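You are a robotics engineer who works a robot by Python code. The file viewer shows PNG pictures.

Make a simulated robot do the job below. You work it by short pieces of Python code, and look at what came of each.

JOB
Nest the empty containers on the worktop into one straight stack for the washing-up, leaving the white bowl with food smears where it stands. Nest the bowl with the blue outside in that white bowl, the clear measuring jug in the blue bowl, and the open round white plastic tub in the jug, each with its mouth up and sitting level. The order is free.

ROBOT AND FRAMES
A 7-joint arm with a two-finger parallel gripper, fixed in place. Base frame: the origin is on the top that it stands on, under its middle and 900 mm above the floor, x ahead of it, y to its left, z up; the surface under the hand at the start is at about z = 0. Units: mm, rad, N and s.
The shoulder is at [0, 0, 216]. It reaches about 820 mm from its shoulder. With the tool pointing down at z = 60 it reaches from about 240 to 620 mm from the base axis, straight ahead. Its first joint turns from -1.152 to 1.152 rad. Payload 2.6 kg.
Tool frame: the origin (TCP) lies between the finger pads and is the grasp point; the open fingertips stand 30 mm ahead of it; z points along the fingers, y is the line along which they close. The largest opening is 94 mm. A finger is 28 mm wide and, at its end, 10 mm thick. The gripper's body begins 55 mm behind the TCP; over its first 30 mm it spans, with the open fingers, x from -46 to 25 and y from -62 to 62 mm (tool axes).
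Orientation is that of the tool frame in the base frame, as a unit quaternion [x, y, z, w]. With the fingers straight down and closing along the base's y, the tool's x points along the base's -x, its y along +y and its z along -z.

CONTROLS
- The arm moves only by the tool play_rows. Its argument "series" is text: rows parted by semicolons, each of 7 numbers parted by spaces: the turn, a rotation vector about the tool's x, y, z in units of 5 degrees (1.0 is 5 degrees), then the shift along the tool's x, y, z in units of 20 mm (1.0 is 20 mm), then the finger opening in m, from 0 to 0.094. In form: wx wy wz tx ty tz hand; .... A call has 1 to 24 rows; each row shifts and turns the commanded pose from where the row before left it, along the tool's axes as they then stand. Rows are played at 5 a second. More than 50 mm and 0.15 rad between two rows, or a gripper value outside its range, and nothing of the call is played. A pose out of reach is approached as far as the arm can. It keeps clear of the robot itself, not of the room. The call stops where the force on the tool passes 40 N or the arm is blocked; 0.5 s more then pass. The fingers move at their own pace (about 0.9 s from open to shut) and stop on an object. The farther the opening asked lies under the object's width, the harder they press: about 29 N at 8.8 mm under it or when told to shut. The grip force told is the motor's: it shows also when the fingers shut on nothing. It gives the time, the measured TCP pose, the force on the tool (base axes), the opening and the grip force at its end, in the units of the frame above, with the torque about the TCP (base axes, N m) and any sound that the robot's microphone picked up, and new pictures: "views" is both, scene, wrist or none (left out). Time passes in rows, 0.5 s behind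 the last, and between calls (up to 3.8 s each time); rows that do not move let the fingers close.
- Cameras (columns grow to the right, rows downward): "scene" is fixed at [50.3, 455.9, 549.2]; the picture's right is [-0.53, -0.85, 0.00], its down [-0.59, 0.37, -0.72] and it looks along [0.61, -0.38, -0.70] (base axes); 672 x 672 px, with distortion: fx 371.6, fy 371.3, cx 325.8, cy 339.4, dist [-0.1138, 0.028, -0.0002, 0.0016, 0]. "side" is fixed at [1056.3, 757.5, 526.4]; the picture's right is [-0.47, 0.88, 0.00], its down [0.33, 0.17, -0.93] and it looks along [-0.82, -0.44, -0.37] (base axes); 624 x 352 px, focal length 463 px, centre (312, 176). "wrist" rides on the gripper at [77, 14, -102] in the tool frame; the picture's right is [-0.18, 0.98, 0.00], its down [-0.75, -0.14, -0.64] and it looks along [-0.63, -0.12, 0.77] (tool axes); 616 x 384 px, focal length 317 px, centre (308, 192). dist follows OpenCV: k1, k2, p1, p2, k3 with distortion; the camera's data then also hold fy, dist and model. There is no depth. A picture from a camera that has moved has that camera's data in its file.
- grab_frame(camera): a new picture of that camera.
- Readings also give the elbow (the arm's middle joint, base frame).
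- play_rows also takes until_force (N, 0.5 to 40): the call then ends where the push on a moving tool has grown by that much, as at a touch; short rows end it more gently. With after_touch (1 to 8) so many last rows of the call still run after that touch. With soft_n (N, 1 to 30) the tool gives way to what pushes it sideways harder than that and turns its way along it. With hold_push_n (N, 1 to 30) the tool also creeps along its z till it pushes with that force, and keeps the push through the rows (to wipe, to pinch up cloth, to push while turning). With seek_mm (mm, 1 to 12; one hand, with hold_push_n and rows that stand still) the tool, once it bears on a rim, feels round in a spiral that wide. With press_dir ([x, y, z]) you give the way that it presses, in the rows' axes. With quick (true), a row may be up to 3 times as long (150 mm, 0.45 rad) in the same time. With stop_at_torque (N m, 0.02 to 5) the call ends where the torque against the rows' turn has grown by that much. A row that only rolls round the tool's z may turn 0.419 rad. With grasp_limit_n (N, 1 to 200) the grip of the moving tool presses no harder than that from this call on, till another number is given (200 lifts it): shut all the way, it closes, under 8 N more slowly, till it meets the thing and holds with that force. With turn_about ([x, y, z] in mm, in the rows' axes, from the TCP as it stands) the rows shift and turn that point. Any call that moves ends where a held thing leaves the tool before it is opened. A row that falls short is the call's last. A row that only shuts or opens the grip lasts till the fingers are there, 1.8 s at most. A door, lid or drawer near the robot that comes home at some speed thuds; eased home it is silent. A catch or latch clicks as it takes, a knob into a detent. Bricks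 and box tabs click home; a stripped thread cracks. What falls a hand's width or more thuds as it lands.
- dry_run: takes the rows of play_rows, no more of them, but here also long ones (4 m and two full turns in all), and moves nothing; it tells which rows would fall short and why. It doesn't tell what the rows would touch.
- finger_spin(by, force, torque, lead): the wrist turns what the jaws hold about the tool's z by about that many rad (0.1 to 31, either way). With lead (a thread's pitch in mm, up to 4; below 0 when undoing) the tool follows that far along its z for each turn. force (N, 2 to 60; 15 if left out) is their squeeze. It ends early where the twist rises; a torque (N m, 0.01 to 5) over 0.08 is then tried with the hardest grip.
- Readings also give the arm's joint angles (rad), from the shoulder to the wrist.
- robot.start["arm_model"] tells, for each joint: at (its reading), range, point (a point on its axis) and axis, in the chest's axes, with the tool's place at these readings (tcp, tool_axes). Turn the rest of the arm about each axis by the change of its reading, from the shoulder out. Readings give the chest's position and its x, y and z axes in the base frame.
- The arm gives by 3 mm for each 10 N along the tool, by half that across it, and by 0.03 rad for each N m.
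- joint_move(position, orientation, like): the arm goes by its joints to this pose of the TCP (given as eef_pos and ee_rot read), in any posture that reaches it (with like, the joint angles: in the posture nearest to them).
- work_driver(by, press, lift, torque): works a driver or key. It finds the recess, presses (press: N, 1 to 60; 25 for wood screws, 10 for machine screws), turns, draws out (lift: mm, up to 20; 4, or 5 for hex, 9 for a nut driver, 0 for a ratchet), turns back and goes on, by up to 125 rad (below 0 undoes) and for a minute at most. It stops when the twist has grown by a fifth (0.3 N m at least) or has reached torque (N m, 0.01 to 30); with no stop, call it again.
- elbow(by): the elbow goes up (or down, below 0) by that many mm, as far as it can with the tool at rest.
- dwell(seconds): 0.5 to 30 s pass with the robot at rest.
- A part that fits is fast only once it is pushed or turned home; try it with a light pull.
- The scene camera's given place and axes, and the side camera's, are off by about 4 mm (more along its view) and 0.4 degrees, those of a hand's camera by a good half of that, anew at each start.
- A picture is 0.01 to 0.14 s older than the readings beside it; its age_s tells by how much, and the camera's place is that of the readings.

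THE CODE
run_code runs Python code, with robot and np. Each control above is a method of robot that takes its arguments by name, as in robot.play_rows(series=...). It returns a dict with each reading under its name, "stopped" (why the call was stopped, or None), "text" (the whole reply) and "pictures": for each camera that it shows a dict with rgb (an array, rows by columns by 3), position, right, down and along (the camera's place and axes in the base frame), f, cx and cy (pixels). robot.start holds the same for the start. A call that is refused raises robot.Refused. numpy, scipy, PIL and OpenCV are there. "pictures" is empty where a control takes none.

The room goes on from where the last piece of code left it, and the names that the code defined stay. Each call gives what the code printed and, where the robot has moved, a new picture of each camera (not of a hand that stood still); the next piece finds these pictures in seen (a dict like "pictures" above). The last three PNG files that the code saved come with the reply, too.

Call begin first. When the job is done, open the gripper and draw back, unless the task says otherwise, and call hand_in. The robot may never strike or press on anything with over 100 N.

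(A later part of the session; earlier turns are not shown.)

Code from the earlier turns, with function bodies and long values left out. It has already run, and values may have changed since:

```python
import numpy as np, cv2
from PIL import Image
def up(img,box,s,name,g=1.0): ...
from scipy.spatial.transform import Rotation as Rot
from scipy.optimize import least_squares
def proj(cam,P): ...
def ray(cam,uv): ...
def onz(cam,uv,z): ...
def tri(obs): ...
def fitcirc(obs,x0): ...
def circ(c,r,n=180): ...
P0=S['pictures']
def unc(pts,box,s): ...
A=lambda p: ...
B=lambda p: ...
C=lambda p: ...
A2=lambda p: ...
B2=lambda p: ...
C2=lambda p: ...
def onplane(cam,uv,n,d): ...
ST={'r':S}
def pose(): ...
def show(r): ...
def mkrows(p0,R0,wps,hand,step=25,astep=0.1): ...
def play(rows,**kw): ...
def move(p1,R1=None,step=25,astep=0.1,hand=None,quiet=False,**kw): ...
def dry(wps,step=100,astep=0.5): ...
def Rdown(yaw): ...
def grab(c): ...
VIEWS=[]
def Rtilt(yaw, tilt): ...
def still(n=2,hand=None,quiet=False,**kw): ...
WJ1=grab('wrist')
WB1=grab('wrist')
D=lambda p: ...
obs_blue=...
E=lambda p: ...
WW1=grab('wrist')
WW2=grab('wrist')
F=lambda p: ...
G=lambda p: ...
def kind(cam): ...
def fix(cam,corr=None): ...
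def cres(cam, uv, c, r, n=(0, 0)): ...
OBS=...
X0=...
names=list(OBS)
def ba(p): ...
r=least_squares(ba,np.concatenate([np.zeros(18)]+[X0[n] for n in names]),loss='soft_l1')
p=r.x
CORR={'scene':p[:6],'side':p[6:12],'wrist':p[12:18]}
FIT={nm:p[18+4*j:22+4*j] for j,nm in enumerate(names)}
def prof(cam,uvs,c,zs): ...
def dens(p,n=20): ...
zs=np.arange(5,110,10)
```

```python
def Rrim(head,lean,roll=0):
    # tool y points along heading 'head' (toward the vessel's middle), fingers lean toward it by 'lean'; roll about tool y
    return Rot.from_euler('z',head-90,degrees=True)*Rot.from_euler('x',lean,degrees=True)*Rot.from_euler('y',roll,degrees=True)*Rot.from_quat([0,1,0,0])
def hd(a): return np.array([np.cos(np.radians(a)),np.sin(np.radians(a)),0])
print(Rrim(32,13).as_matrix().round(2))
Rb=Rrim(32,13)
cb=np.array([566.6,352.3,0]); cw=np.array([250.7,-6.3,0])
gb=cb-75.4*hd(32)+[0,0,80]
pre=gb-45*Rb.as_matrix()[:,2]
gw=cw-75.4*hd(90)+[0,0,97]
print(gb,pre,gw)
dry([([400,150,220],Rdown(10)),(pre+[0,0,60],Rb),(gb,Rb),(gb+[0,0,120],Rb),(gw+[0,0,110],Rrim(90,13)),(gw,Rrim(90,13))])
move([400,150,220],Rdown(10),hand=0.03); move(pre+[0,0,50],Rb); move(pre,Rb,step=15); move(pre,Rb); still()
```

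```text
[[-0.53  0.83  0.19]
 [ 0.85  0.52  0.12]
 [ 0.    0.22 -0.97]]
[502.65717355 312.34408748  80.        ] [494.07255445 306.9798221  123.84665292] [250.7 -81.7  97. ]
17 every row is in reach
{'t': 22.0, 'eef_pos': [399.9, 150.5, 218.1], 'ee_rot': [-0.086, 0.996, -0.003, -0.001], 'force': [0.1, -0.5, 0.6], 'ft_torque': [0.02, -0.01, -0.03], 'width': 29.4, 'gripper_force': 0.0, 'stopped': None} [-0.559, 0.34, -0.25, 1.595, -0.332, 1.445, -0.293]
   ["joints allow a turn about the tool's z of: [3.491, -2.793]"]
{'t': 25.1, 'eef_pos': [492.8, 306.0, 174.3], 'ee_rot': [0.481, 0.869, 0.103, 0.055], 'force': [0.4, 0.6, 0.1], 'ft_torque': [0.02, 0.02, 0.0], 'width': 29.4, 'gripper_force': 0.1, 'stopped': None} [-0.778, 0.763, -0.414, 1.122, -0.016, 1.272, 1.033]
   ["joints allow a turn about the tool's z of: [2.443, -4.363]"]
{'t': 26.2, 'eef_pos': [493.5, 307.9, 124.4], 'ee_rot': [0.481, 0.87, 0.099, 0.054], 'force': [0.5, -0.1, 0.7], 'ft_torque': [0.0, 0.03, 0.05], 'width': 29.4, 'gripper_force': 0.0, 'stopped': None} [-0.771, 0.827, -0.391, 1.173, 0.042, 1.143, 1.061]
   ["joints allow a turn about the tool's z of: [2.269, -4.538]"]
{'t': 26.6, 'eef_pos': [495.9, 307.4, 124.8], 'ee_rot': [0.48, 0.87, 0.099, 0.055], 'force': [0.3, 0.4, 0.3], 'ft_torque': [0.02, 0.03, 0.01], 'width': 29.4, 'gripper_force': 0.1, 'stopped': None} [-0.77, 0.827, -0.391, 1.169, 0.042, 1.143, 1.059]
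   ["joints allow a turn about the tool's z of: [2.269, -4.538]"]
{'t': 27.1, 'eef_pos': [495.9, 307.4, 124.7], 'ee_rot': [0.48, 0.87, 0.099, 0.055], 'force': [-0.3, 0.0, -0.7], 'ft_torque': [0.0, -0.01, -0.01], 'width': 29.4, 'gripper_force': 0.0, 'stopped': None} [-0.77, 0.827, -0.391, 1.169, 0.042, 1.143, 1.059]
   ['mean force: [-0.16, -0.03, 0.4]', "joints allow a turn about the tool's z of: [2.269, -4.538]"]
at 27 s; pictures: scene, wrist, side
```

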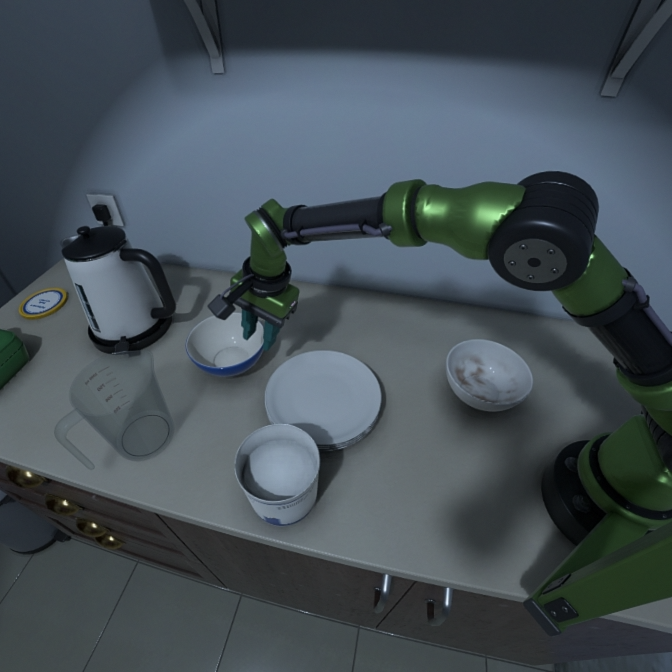

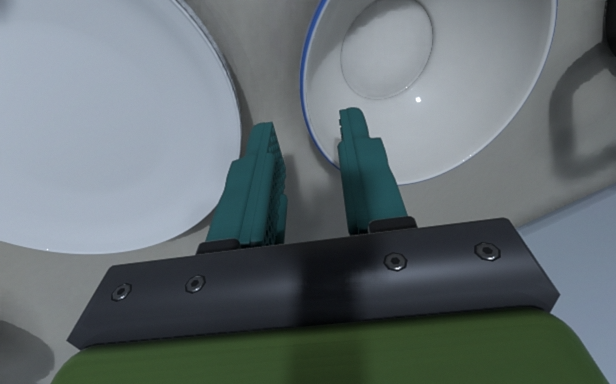

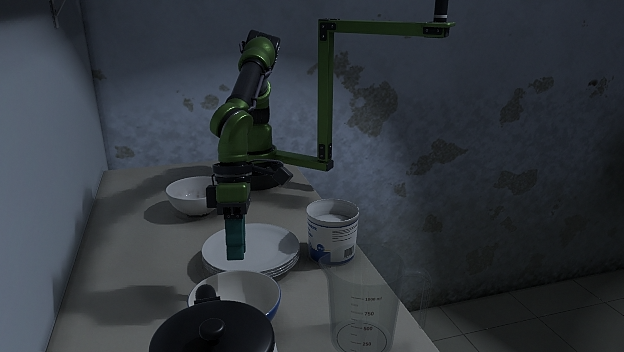

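```python
def overlay(cam,curves,box,s,name,g=0.8):
    x0,y0,x1,y1=box
    im=cam['rgb'][y0:y1,x0:x1]; im=(255*(im/255.)**g).astype(np.uint8)
    im=np.ascontiguousarray(cv2.resize(im,None,fx=s,fy=s,interpolation=cv2.INTER_CUBIC))
    cols=[(255,0,0),(0,255,0),(255,255,0),(255,0,255),(0,255,255),(255,128,0)]
    for j,cv in enumerate(curves):
        q=(proj(fix(cam),cv)-[x0,y0]+0.5)*s-0.5
        for u in q:
            if abs(u).max()<5000: cv2.circle(im,(int(round(u[0])),int(round(u[1]))),2,cols[j%6],-1)
    Image.fromarray(im).save(name)
def tips(w=None):
    p,R=pose(); w=ST['r']['width'] if w is None else w
    o=[]
    for s in (-1,1):
        for x in np.linspace(-14,14,8):
            for y in (0,10): o.append([x,s*(w/2+y),30])
    return p+R.apply(o)
w=grab('wrist'); WB2=w
overlay(w,[circ(FIT['blue'][:3],FIT['blue'][3],90),circ(FIT['bluefloor'][:3],FIT['bluefloor'][3],40),tips()],(200,0,580,260),3.5,'a.png')
sc=grab('scene')
overlay(sc,[circ(FIT['blue'][:3],FIT['blue'][3],60),tips()],(180,280,310,390),8,'b.png')
sd=grab('side')
overlay(sd,[circ(FIT['blue'][:3],FIT['blue'][3],60),tips()],(180,200,300,320),8,'c.png',0.6)
```

```text
at 27 s; pictures: a.png, b.png, c.png
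```

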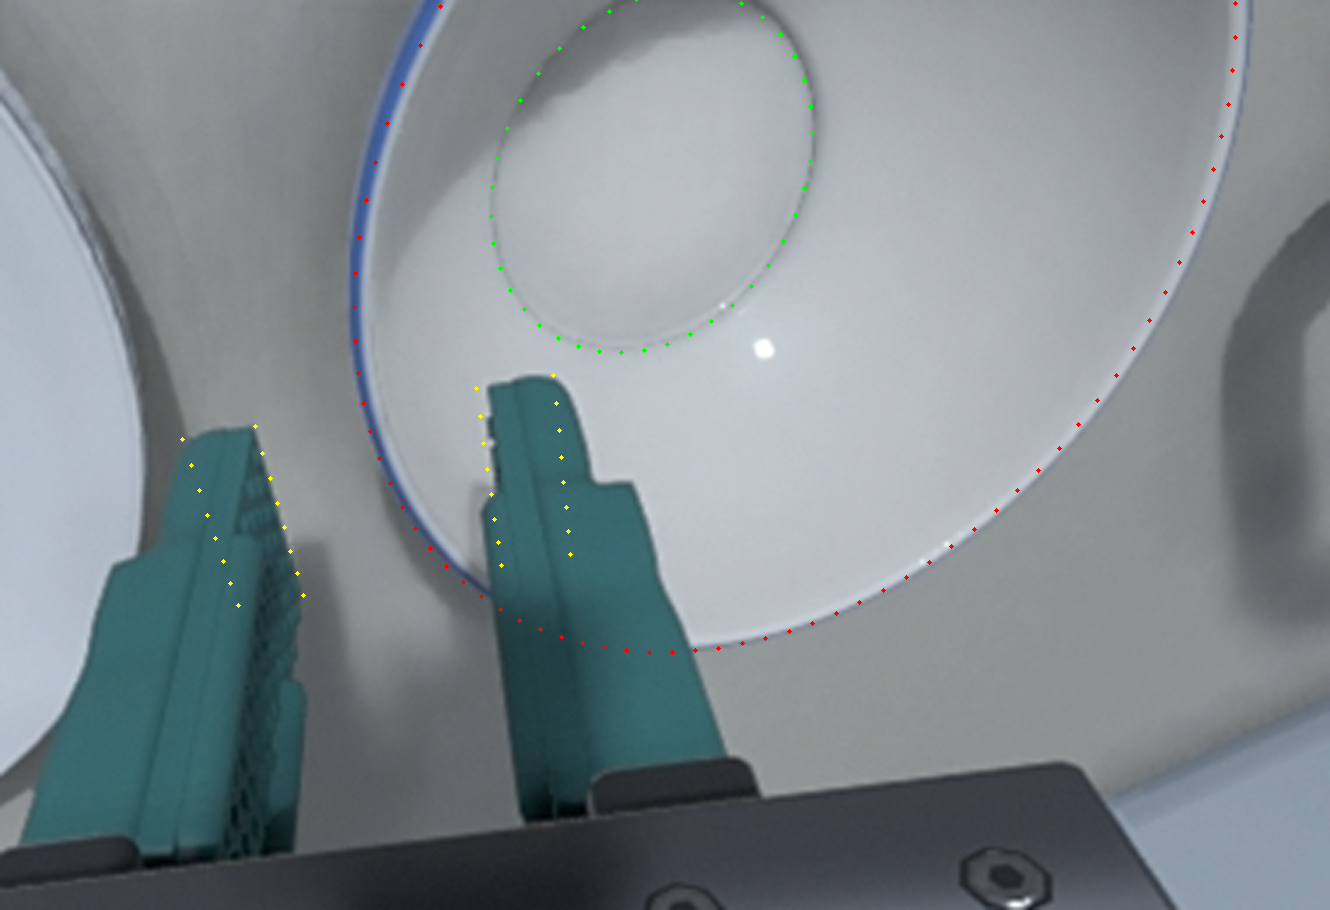

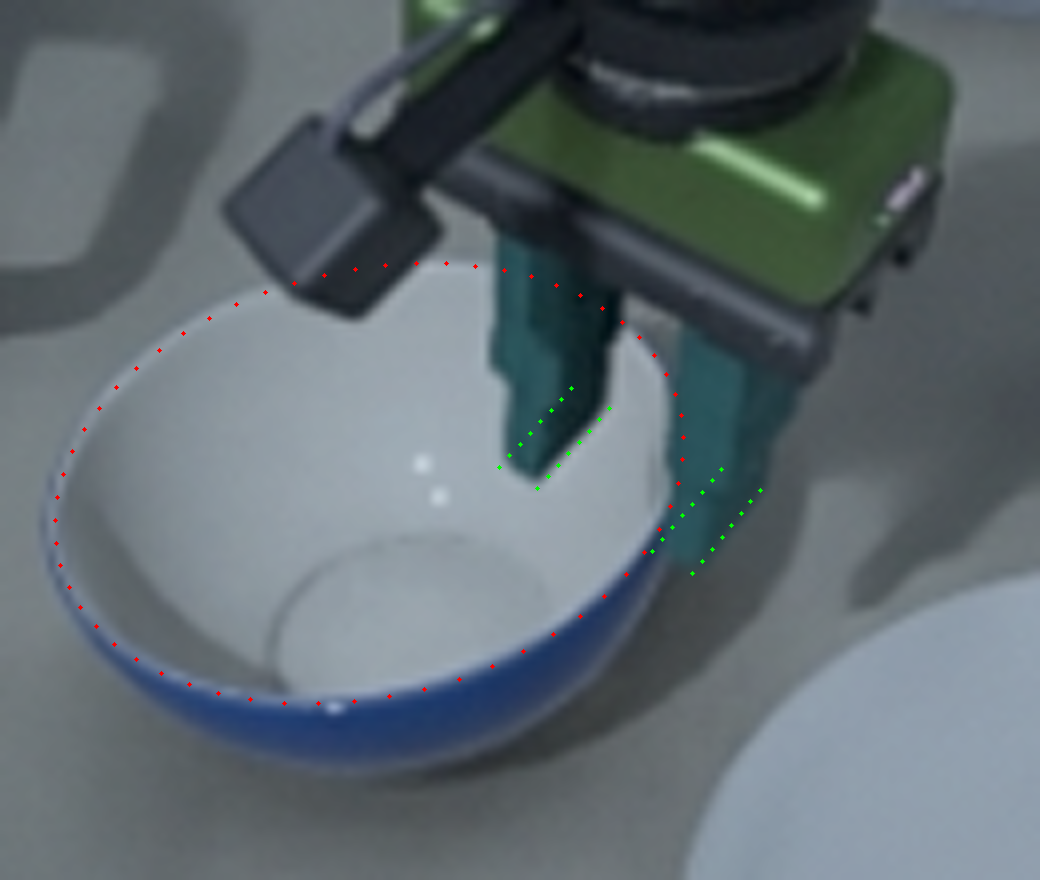

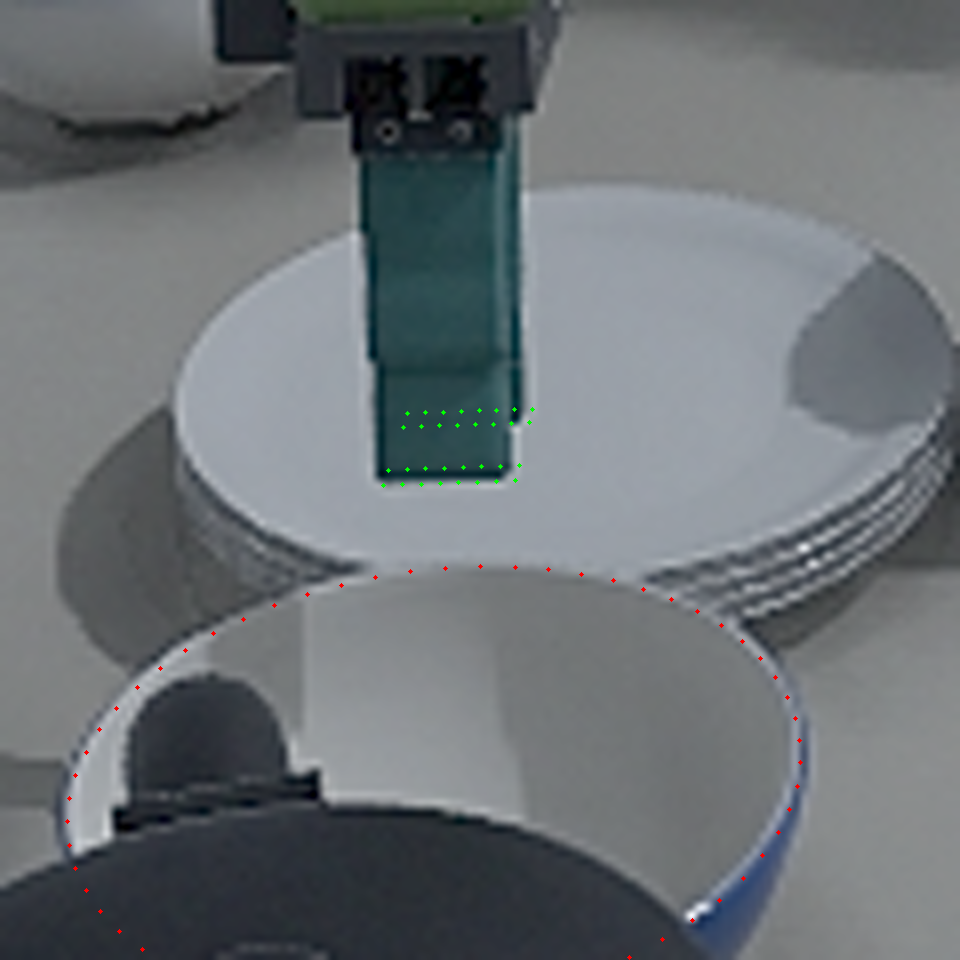

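```python
r=move(gb,Rb,step=8,until_force=3)
still(3)
WB3=grab('wrist')
overlay(WB3,[circ(FIT['blue'][:3],FIT['blue'][3],90),circ(FIT['bluefloor'][:3],FIT['bluefloor'][3],40),tips()],(200,0,616,260),3.2,'a.png')
print(pose()[0]-gb)
```

```text
{'t': 29.3, 'eef_pos': [503.1, 311.6, 77.6], 'ee_rot': [0.484, 0.868, 0.099, 0.057], 'force': [-0.4, 0.9, 0.7], 'ft_torque': [0.01, 0.02, 0.0], 'width': 29.4, 'gripper_force': 0.0, 'stopped': None} [-0.756, 0.916, -0.37, 1.161, 0.091, 1.049, 1.089]
   ["joints allow a turn about the tool's z of: [2.443, -4.538]"]
{'t': 30.0, 'eef_pos': [503.2, 311.9, 78.1], 'ee_rot': [0.484, 0.868, 0.1, 0.057], 'force': [0.0, 0.1, -1.3], 'ft_torque': [-0.03, -0.01, -0.01], 'width': 29.4, 'gripper_force': 0.0, 'stopped': None} [-0.756, 0.916, -0.37, 1.161, 0.091, 1.047, 1.089]
   ['mean force: [0.06, -0.17, -0.24]', "joints allow a turn about the tool's z of: [2.443, -4.538]"]
[ 0.54282645 -0.44408748 -1.9       ]
at 30 s; pictures: scene, wrist, side, a.png
```

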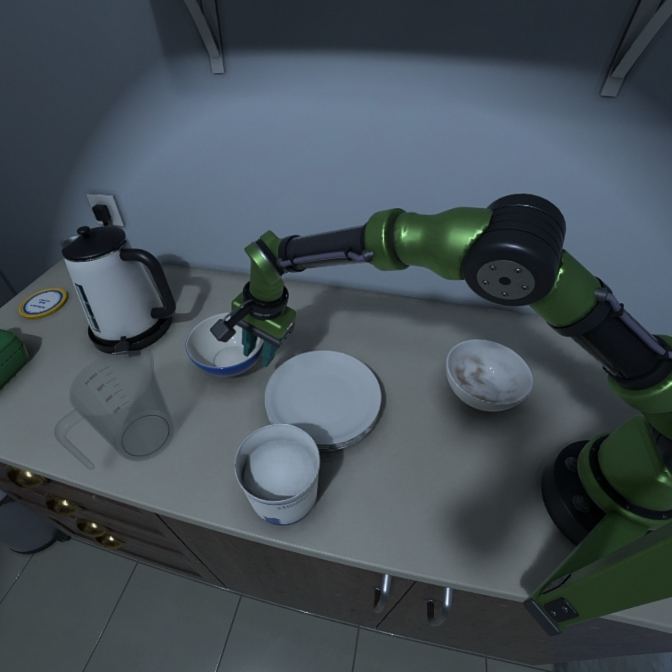

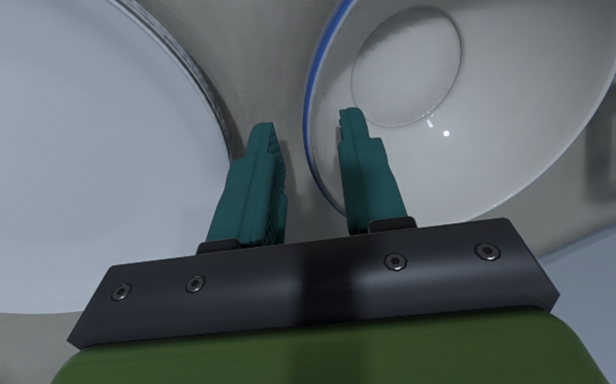

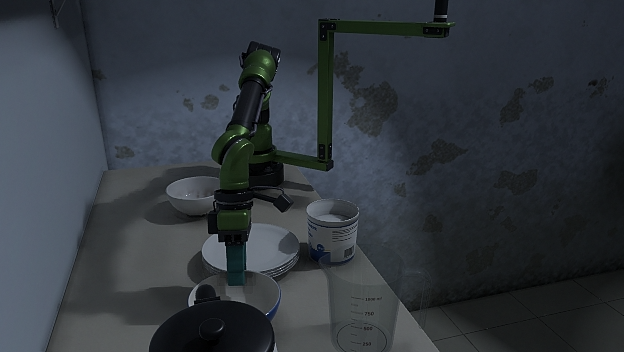

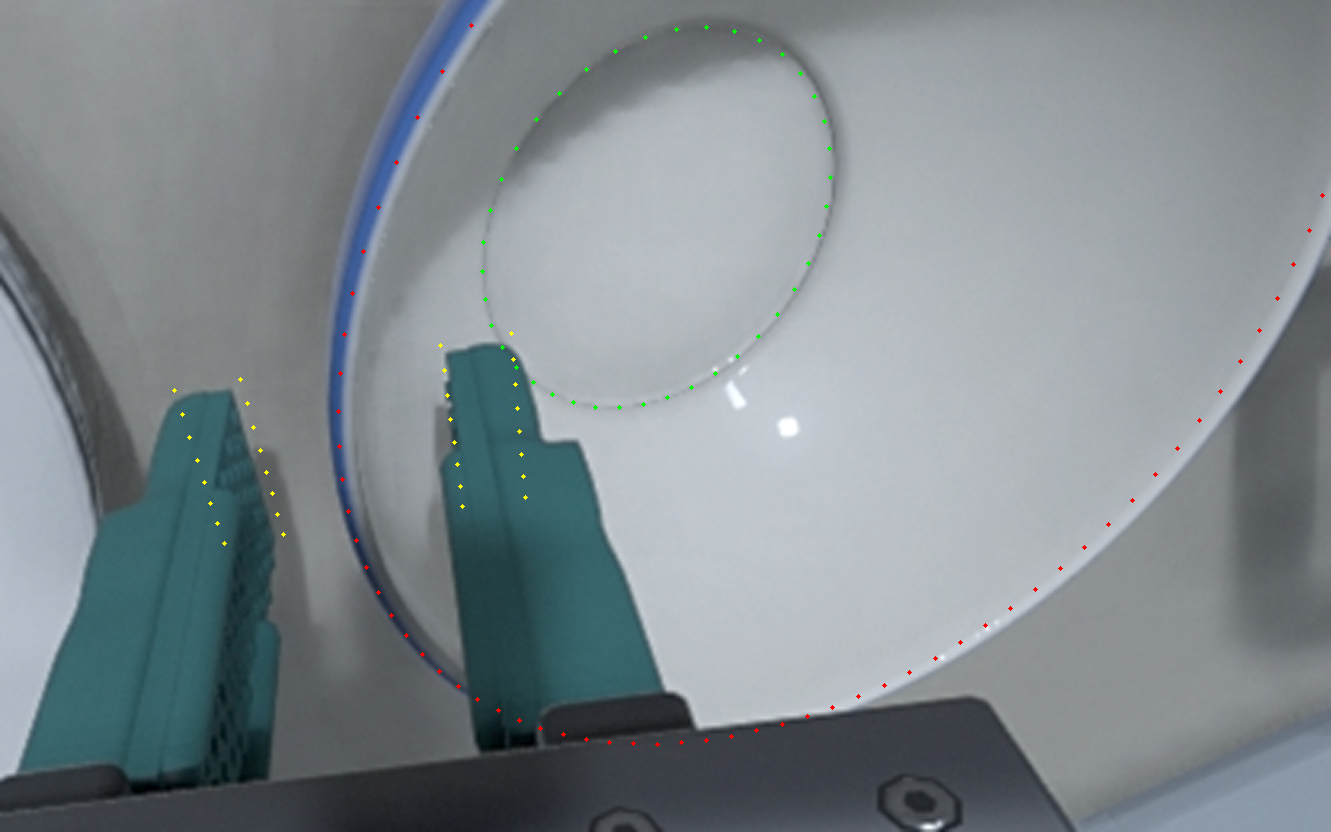

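```python
move(pose()[0]+[0,0,1.5],Rb,quiet=True)
still(1,hand=0.018,quiet=True); still(1,hand=0.010,quiet=True); still(3,hand=0.0)
still(3)
Pg,Rg=pose()
WB4=grab('wrist')
move(Pg+[0,0,25],Rg,step=5)
r=robot.dwell(seconds=2); ST['r']=r; show(r)
WB5=grab('wrist')
up(WB4['rgb'],(250,0,616,260),3.5,'a.png',0.8)
up(WB5['rgb'],(250,0,616,260),3.5,'b.png',0.8)
```

```text
{'t': 32.9, 'eef_pos': [503.2, 311.5, 82.5], 'ee_rot': [0.479, 0.869, 0.107, 0.058], 'force': [-0.6, 0.3, 3.9], 'ft_torque': [0.35, -0.37, 0.14], 'width': 4.6, 'gripper_force': 29.0, 'stopped': None} [-0.756, 0.902, -0.365, 1.171, 0.096, 1.033, 1.08]
   ['mean force: [-0.22, 0.57, 2.32]', "joints allow a turn about the tool's z of: [2.443, -4.538]"]
{'t': 33.6, 'eef_pos': [503.2, 311.5, 82.5], 'ee_rot': [0.479, 0.869, 0.107, 0.06], 'force': [-0.8, 1.2, 4.3], 'ft_torque': [0.35, -0.38, 0.13], 'width': 4.6, 'gripper_force': 28.9, 'stopped': None} [-0.754, 0.902, -0.365, 1.171, 0.096, 1.033, 1.08]
   ['mean force: [-0.99, 1.4, 3.77]', "joints allow a turn about the tool's z of: [2.443, -4.538]"]
{'t': 35.3, 'eef_pos': [503.2, 310.5, 106.4], 'ee_rot': [0.482, 0.869, 0.099, 0.052], 'force': [-0.4, -0.7, -3.8], 'ft_torque': [-0.07, 0.17, 0.02], 'width': 4.5, 'gripper_force': 29.4, 'stopped': None} [-0.754, 0.88, -0.377, 1.133, 0.058, 1.127, 1.068]
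   ["joints allow a turn about the tool's z of: [2.443, -4.538]"]
{'t': 37.3, 'eef_pos': [501.8, 312.7, 105.8], 'ee_rot': [0.482, 0.869, 0.098, 0.054], 'force': [-0.1, 0.1, -2.6], 'ft_torque': [-0.11, 0.18, 0.0], 'width': 4.5, 'gripper_force': 29.2, 'stopped': None} [-0.759, 0.881, -0.38, 1.131, 0.052, 1.127, 1.073]
   ['mean force: [0.18, 0.06, -3.36]']
at 37 s; pictures: scene, wrist, side, a.png, b.png
```

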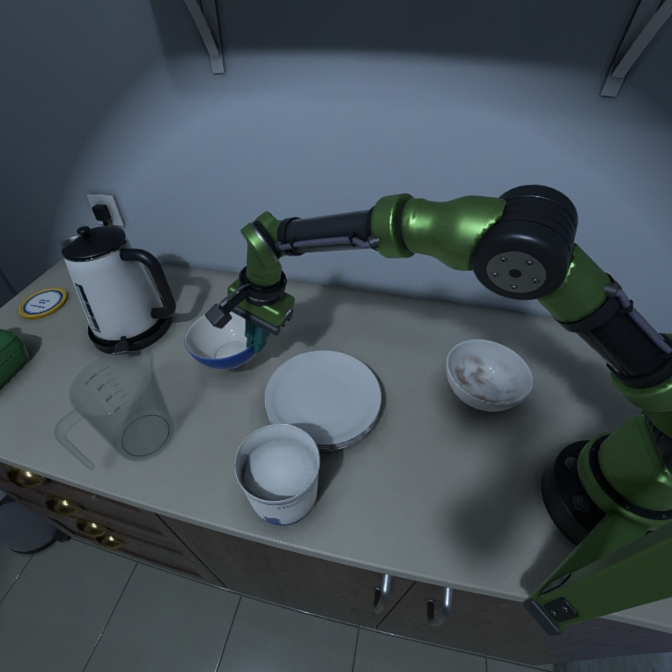

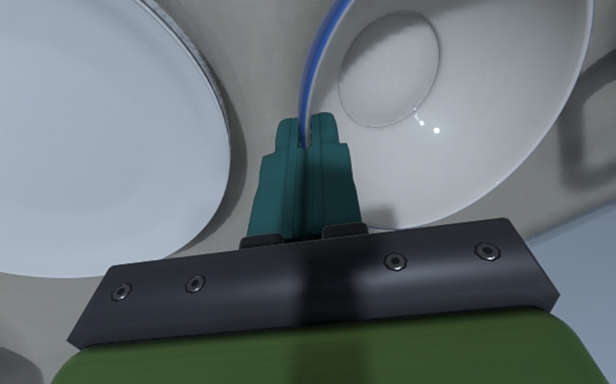

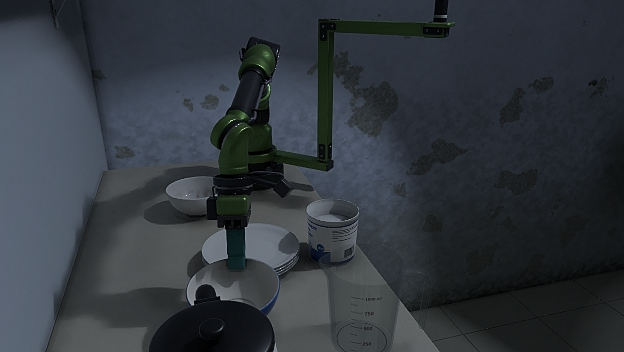

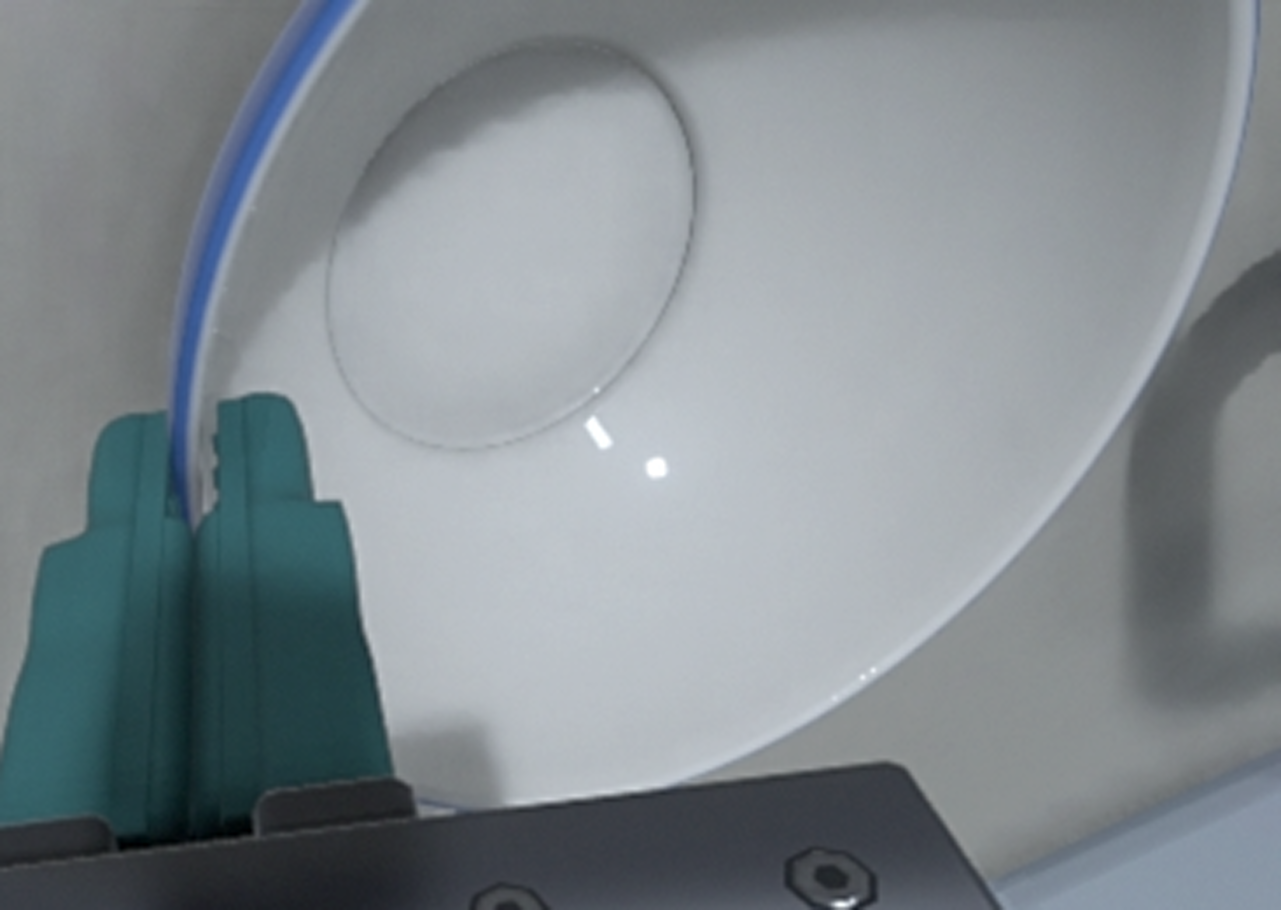

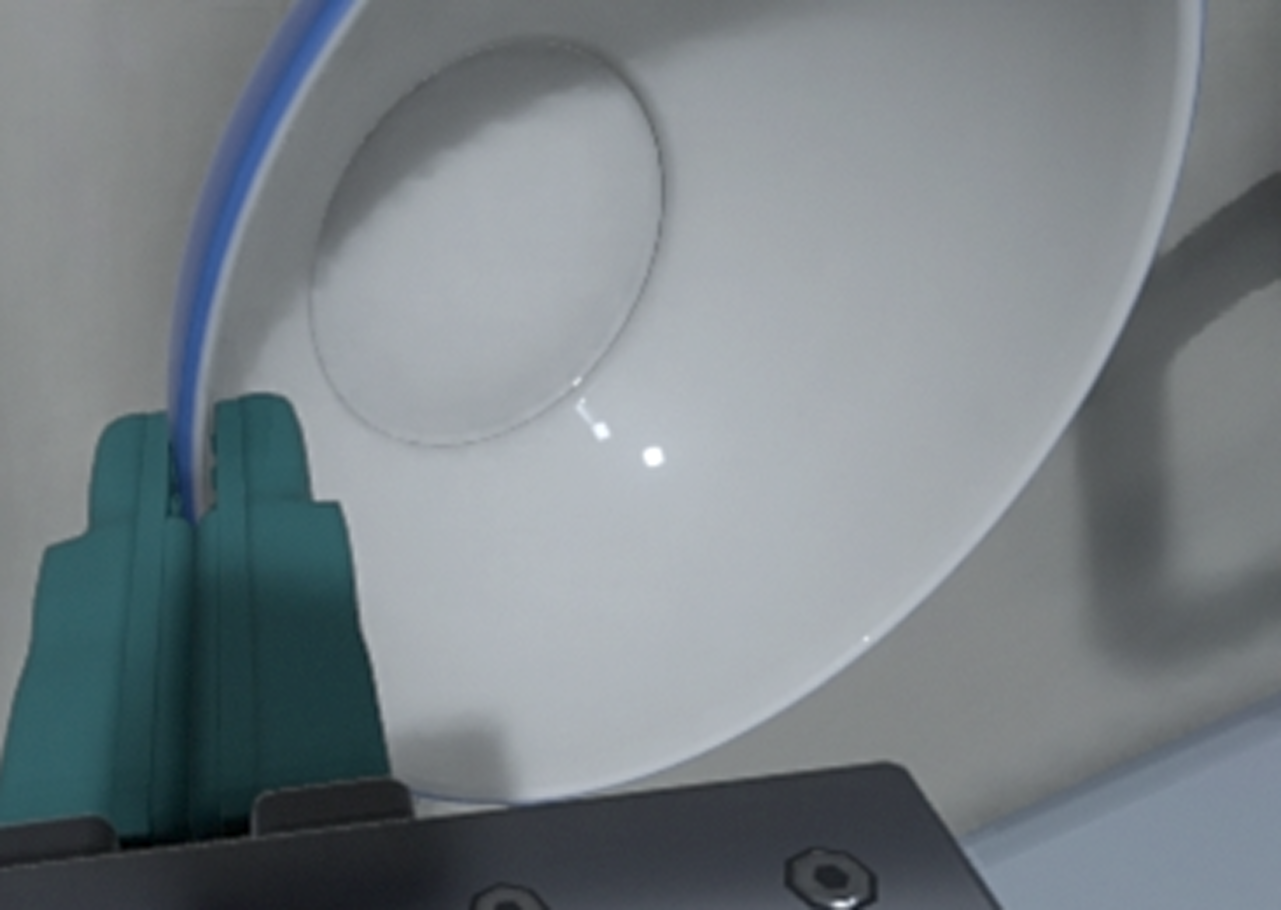

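```python
H=lambda p:unc(p,(250,0),3.5)
def fitbody(obs,x0):
    # obs: (cam,uv,dz,r); pose: rim centre + normal tilt
    def res(p):
        N=np.array([p[3],p[4],1.]);N/=np.linalg.norm(N)
        return np.concatenate([cres(fix(c),uv,p[:3]+dz*N,r,p[3:5]) for c,uv,dz,r in obs])
    r=least_squares(res,x0,loss='soft_l1',x_scale=[1,1,1,.01,.01])
    p=r.x; print('centre',p[:3].round(1),'tilt deg xy',np.degrees(p[3:5]).round(1),'rms',np.sqrt(np.mean(r.fun**2)).round(2)); return p
p4=fitbody([(WB4,H([(350,5),(270,130),(220,250),(195,370),(192,470),(1245,10),(1222,190),(1160,350),(1060,500),(960,605),(865,675),(700,770)]),0,73.4),(WB4,H([(327,300),(360,405),(470,449),(597,392),(675,280),(695,180),(660,75),(570,38),(430,90),(355,190)]),-57,34.1)],[566,352,67,0,0])
p5=fitbody([(WB5,H([(352,5),(272,130),(222,250),(198,370),(195,470),(1192,10),(1168,190),(1110,340),(1020,485),(940,575),(866,638),(700,748)]),0,73.4),(WB5,H([(310,300),(342,402),(445,445),(577,382),(645,280),(663,180),(630,75),(540,36),(410,90),(338,190)]),-57,34.1)],[566,352,87,0,0])
sc=grab('scene'); sd=grab('side')
def body(p,dz,r,n=60):
    N=np.array([p[3],p[4],1.]);N/=np.linalg.norm(N)
    a=np.linspace(0,2*np.pi,n,endpoint=False)
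    e1=np.cross([0,1,0],N);e1/=np.linalg.norm(e1);e2=np.cross(N,e1)
    return p[:3]+dz*N+r*(np.cos(a)[:,None]*e1+np.sin(a)[:,None]*e2)
overlay(sc,[body(p5,0,73.4),tips()],(170,280,300,390),8,'b.png')
overlay(sd,[body(p5,0,73.4),tips()],(180,200,300,320),8,'c.png',0.6)
```

```text
centre [565.9 353.9  69.2] tilt deg xy [2.  0.9] rms 1.01
centre [566.5 353.2  87.6] tilt deg xy [5.3 2.8] rms 0.91
at 37 s; pictures: b.png, c.png
```

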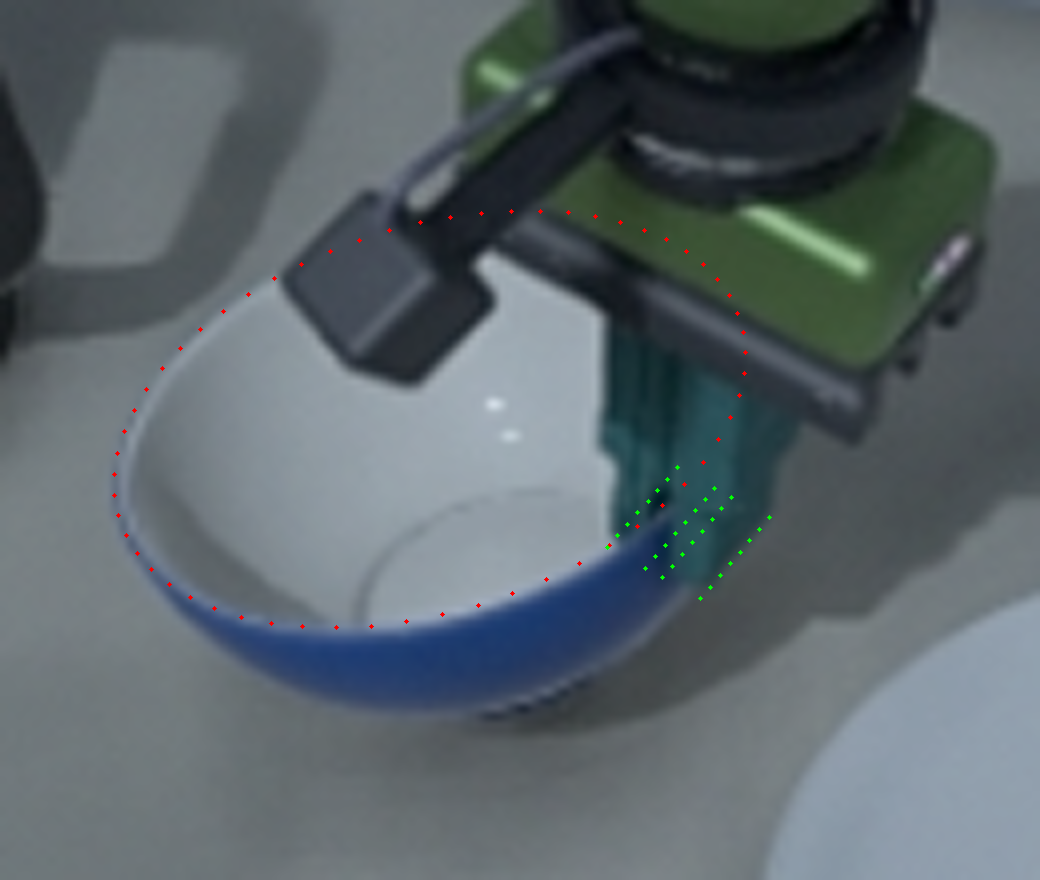

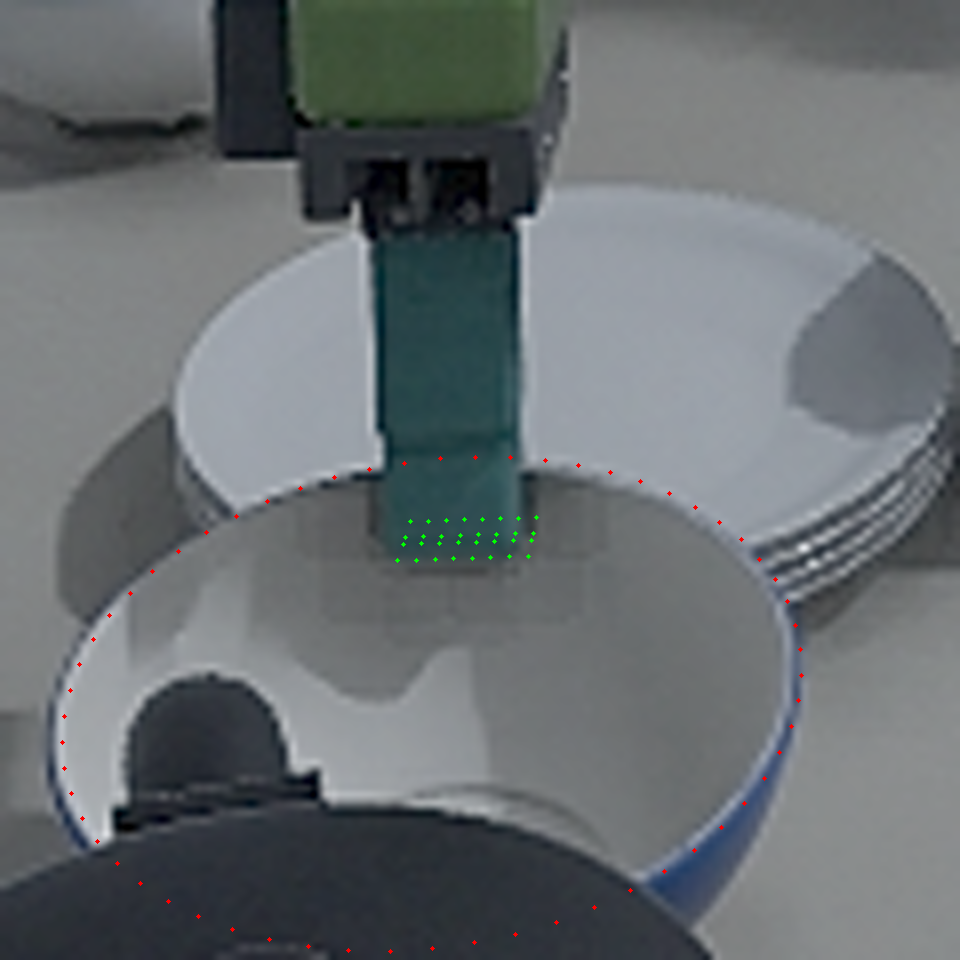

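```python
p,R=pose()
cin=R.inv().apply(p5[:3]-p); N=np.array([p5[3],p5[4],1]);N/=np.linalg.norm(N); nin=R.inv().apply(N)
print(cin,nin)
Rc=Rrim(32,18.3); print(Rc.apply(nin))
move([490,305,200],Rc,step=12,astep=0.04)
Rp=Rrim(90,18.3)
tgt=np.array([cw[0],cw[1],175])-Rp.apply(cin); print(tgt)
move([380,90,205],Rrim(60,18.3),step=16,astep=0.05)
move(tgt,Rp,step=14,astep=0.05)
still(3)
w=grab('wrist'); sc=grab('scene'); sd=grab('side')
def held(cin,nin):
    p,R=pose(); n=R.apply(nin); return np.concatenate([p+R.apply(cin),n[:2]/n[2]])
ph=held(cin,nin); print(ph)
cwr=np.r_[FIT['white'][:3],0,0]
overlay(w,[body(ph,0,73.4),body(ph,-57,34.1,30),body(cwr,0,73.4)],(250,0,616,260),3.5,'a.png')
overlay(sc,[body(ph,0,73.4),body(cwr,0,73.4)],(430,270,580,420),7,'b.png')
overlay(sd,[body(ph,0,73.4),body(cwr,0,73.4)],(145,110,255,225),9,'c.png',0.6)
```

```text
[6.71073979e-02 7.03857685e+01 3.47064290e+01] [-0.00728241  0.32212361 -0.94666961]
[ 0.01113979 -0.00162635  0.99993663]
{'t': 39.3, 'eef_pos': [490.3, 306.0, 199.7], 'ee_rot': [0.479, 0.863, 0.14, 0.076], 'force': [0.1, 0.1, -3.0], 'ft_torque': [-0.13, 0.18, -0.01], 'width': 4.5, 'gripper_force': 28.7, 'stopped': None} [-0.799, 0.675, -0.414, 1.203, 0.002, 1.173, 1.07]
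   ["joints allow a turn about the tool's z of: [2.269, -4.538]"]
[250.7671074  -84.02359873 185.85056758]
{'t': 42.8, 'eef_pos': [381.2, 87.3, 206.7], 'ee_rot': [0.253, 0.954, 0.152, 0.043], 'force': [0.2, 0.7, -3.3], 'ft_torque': [-0.19, 0.12, -0.05], 'width': 4.5, 'gripper_force': 28.9, 'stopped': None} [-0.421, 0.129, -0.349, 1.95, 0.094, 1.077, 0.096]
   ["joints allow a turn about the tool's z of: [2.967, -3.142]"]
{'t': 46.7, 'eef_pos': [250.8, -82.9, 184.9], 'ee_rot': [0.0, 0.987, 0.159, -0.004], 'force': [-0.4, 0.4, -3.7], 'ft_torque': [-0.24, -0.01, 0.02], 'width': 4.5, 'gripper_force': 28.6, 'stopped': None} [-0.098, -0.033, -0.613, 2.197, -0.105, 1.361, -1.035]
   ["joints allow a turn about the tool's z of: [4.014, -1.92]"]
{'t': 47.3, 'eef_pos': [251.1, -83.0, 185.0], 'ee_rot': [0.0, 0.987, 0.16, -0.003], 'force': [-0.7, 0.6, -3.4], 'ft_torque': [-0.25, -0.02, 0.02], 'width': 4.5, 'gripper_force': 28.8, 'stopped': None} [-0.098, -0.033, -0.613, 2.196, -0.105, 1.361, -1.035]
   ['mean force: [0.4, -0.01, -3.26]', "joints allow a turn about the tool's z of: [4.014, -1.92]"]
[ 2.50894902e+02 -5.25473495e+00  1.74307535e+02  1.32004472e-02
  6.57240555e-03]
at 47 s; pictures: scene, wrist, side, a.png, b.png, c.png
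```

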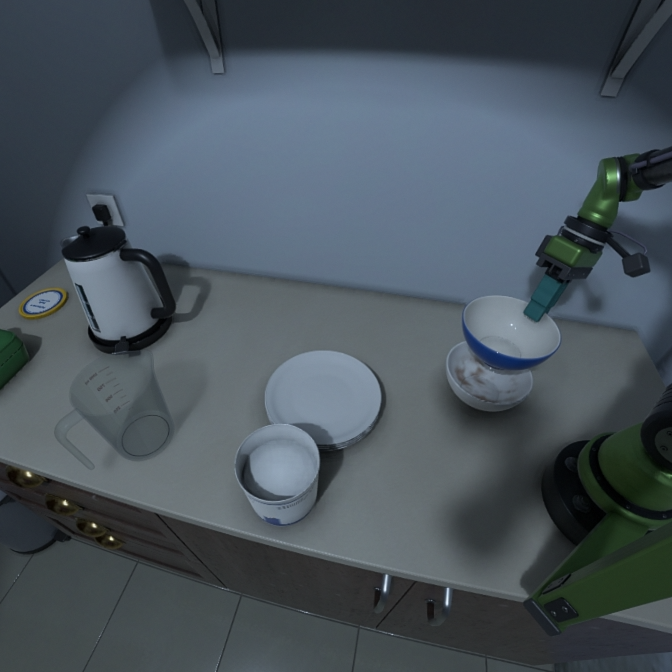

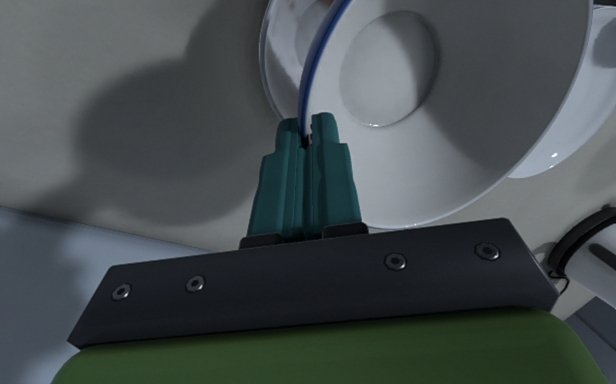

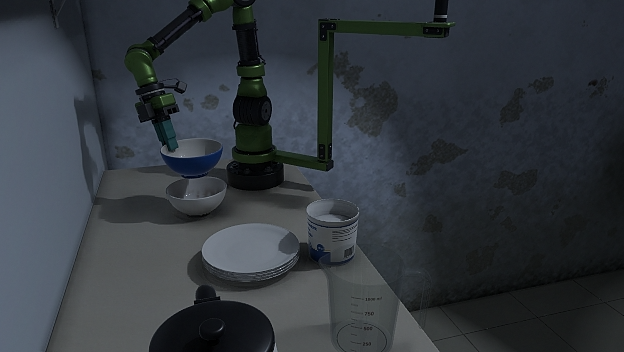

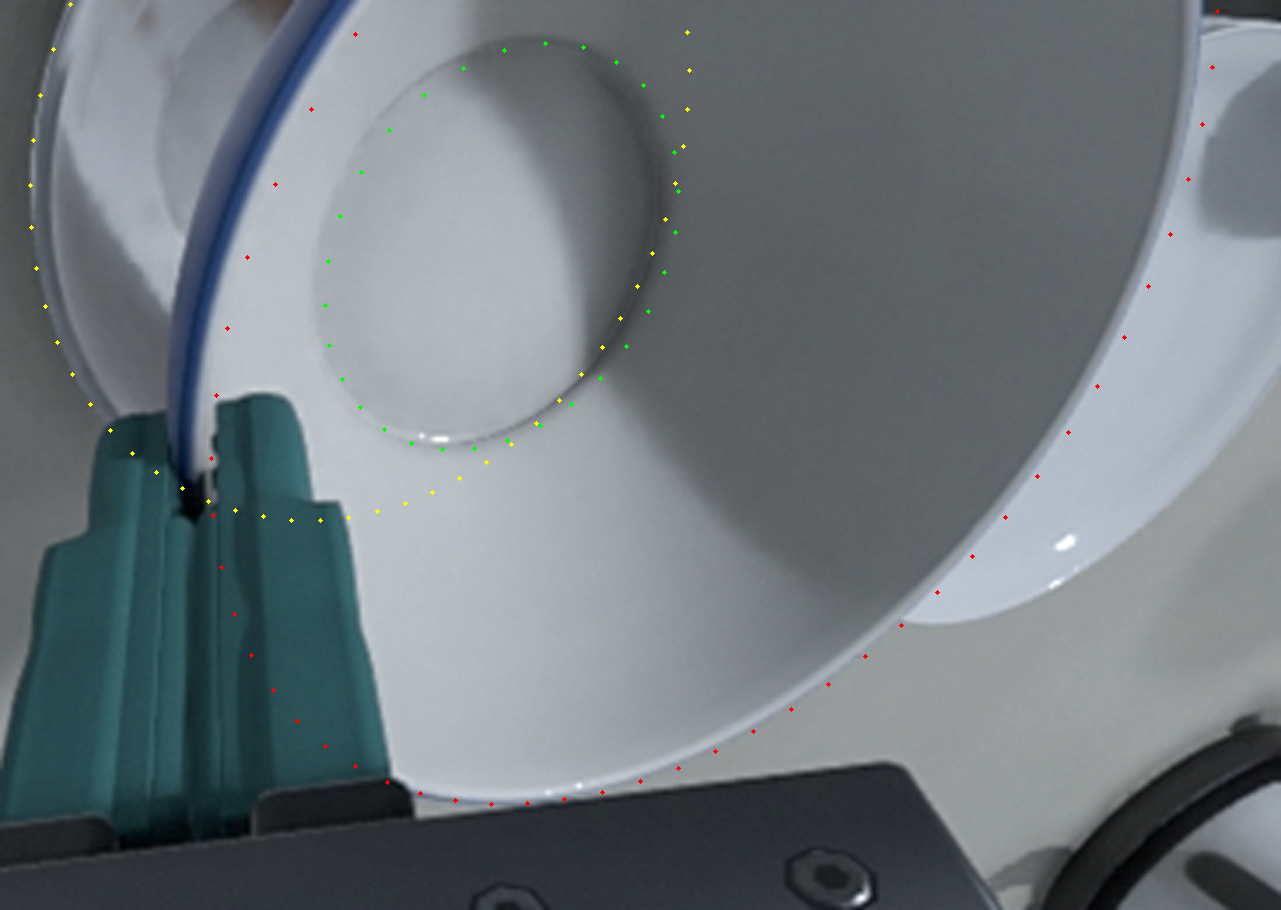

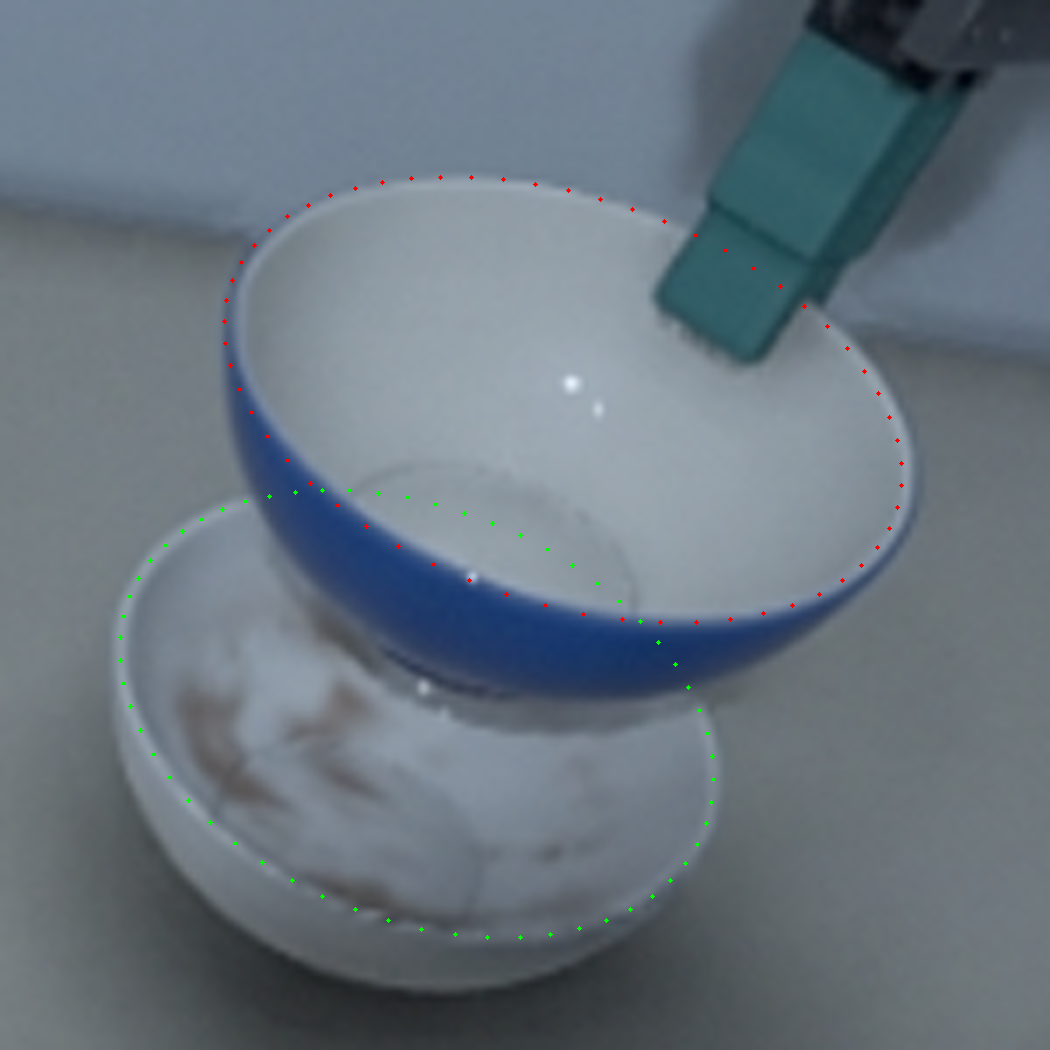

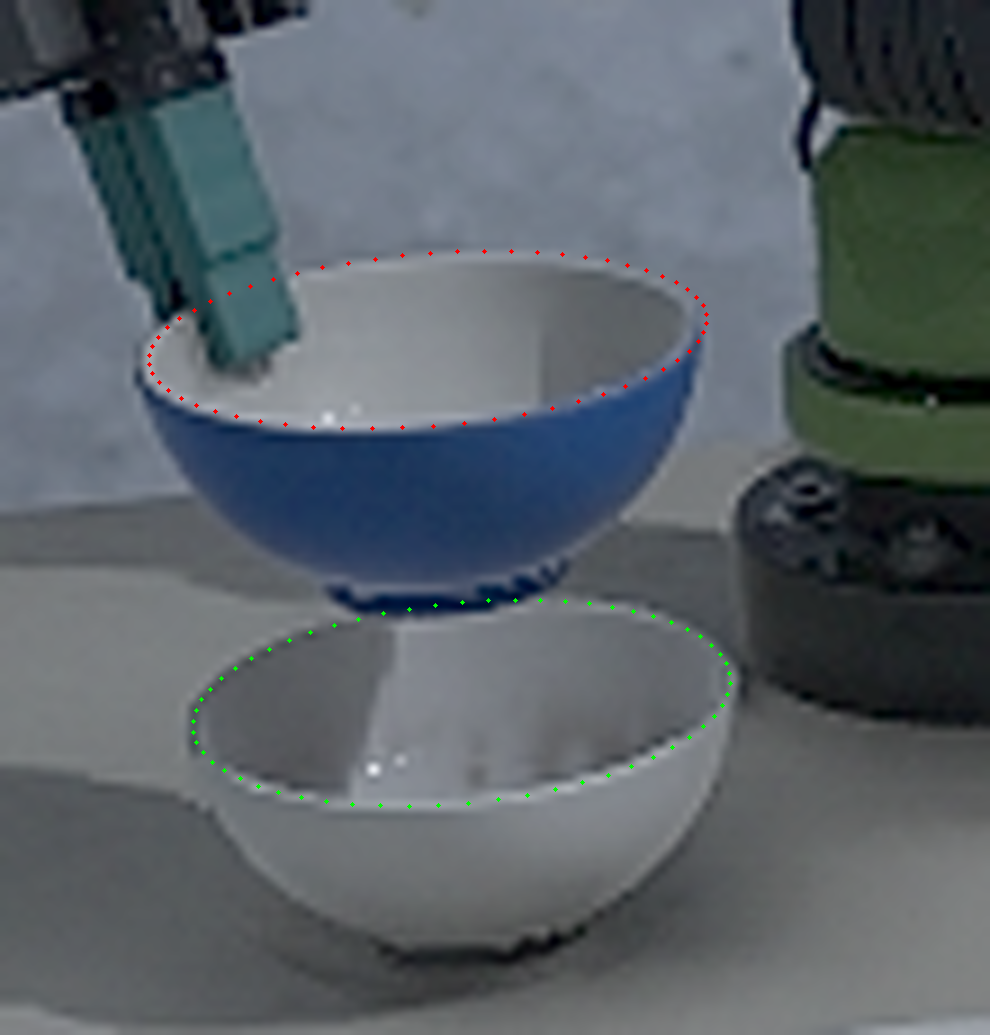

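```python
Rp2=Rot.from_euler('y',-0.5,degrees=True)*Rp
t2=np.array([cw[0]+0.5,cw[1]+1.0,102])-Rp2.apply(cin)
move(t2,Rp2,step=8,until_force=2.5)
still(3)
w=grab('wrist'); sc=grab('scene'); sd=grab('side')
ph=held(cin,nin); print(ph.round(3))
overlay(w,[body(ph,0,73.4),body(ph,-57,34.1,30),body(cwr,0,73.4)],(220,0,616,260),3.2,'a.png')
overlay(sc,[body(ph,0,73.4),body(cwr,0,73.4)],(430,300,560,420),8,'b.png')
overlay(sd,[body(ph,0,73.4),body(cwr,0,73.4)],(150,145,245,225),11,'c.png',0.6)
```

```text
{'t': 50.6, 'eef_pos': [251.6, -84.9, 113.4], 'ee_rot': [-0.001, 0.987, 0.159, 0.005], 'force': [-0.6, -0.5, -2.8], 'ft_torque': [-0.25, 0.02, 0.01], 'width': 4.5, 'gripper_force': 29.2, 'stopped': None} [-0.052, 0.15, -0.616, 2.309, 0.157, 1.091, -1.176]
   ["joints allow a turn about the tool's z of: [5.934, -1.92]"]
{'t': 51.3, 'eef_pos': [251.7, -84.9, 113.8], 'ee_rot': [-0.001, 0.987, 0.159, 0.006], 'force': [-0.5, 0.0, -2.8], 'ft_torque': [-0.26, 0.02, 0.02], 'width': 4.5, 'gripper_force': 28.8, 'stopped': None} [-0.052, 0.148, -0.616, 2.307, 0.157, 1.093, -1.175]
   ['mean force: [0.01, -0.33, -3.54]', "joints allow a turn about the tool's z of: [5.934, -1.92]"]
[ 2.51760e+02 -7.17600e+00  1.02953e+02 -5.00000e-03  9.00000e-03]
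at 51 s; pictures: scene, wrist, side, a.png, b.png, c.png
```

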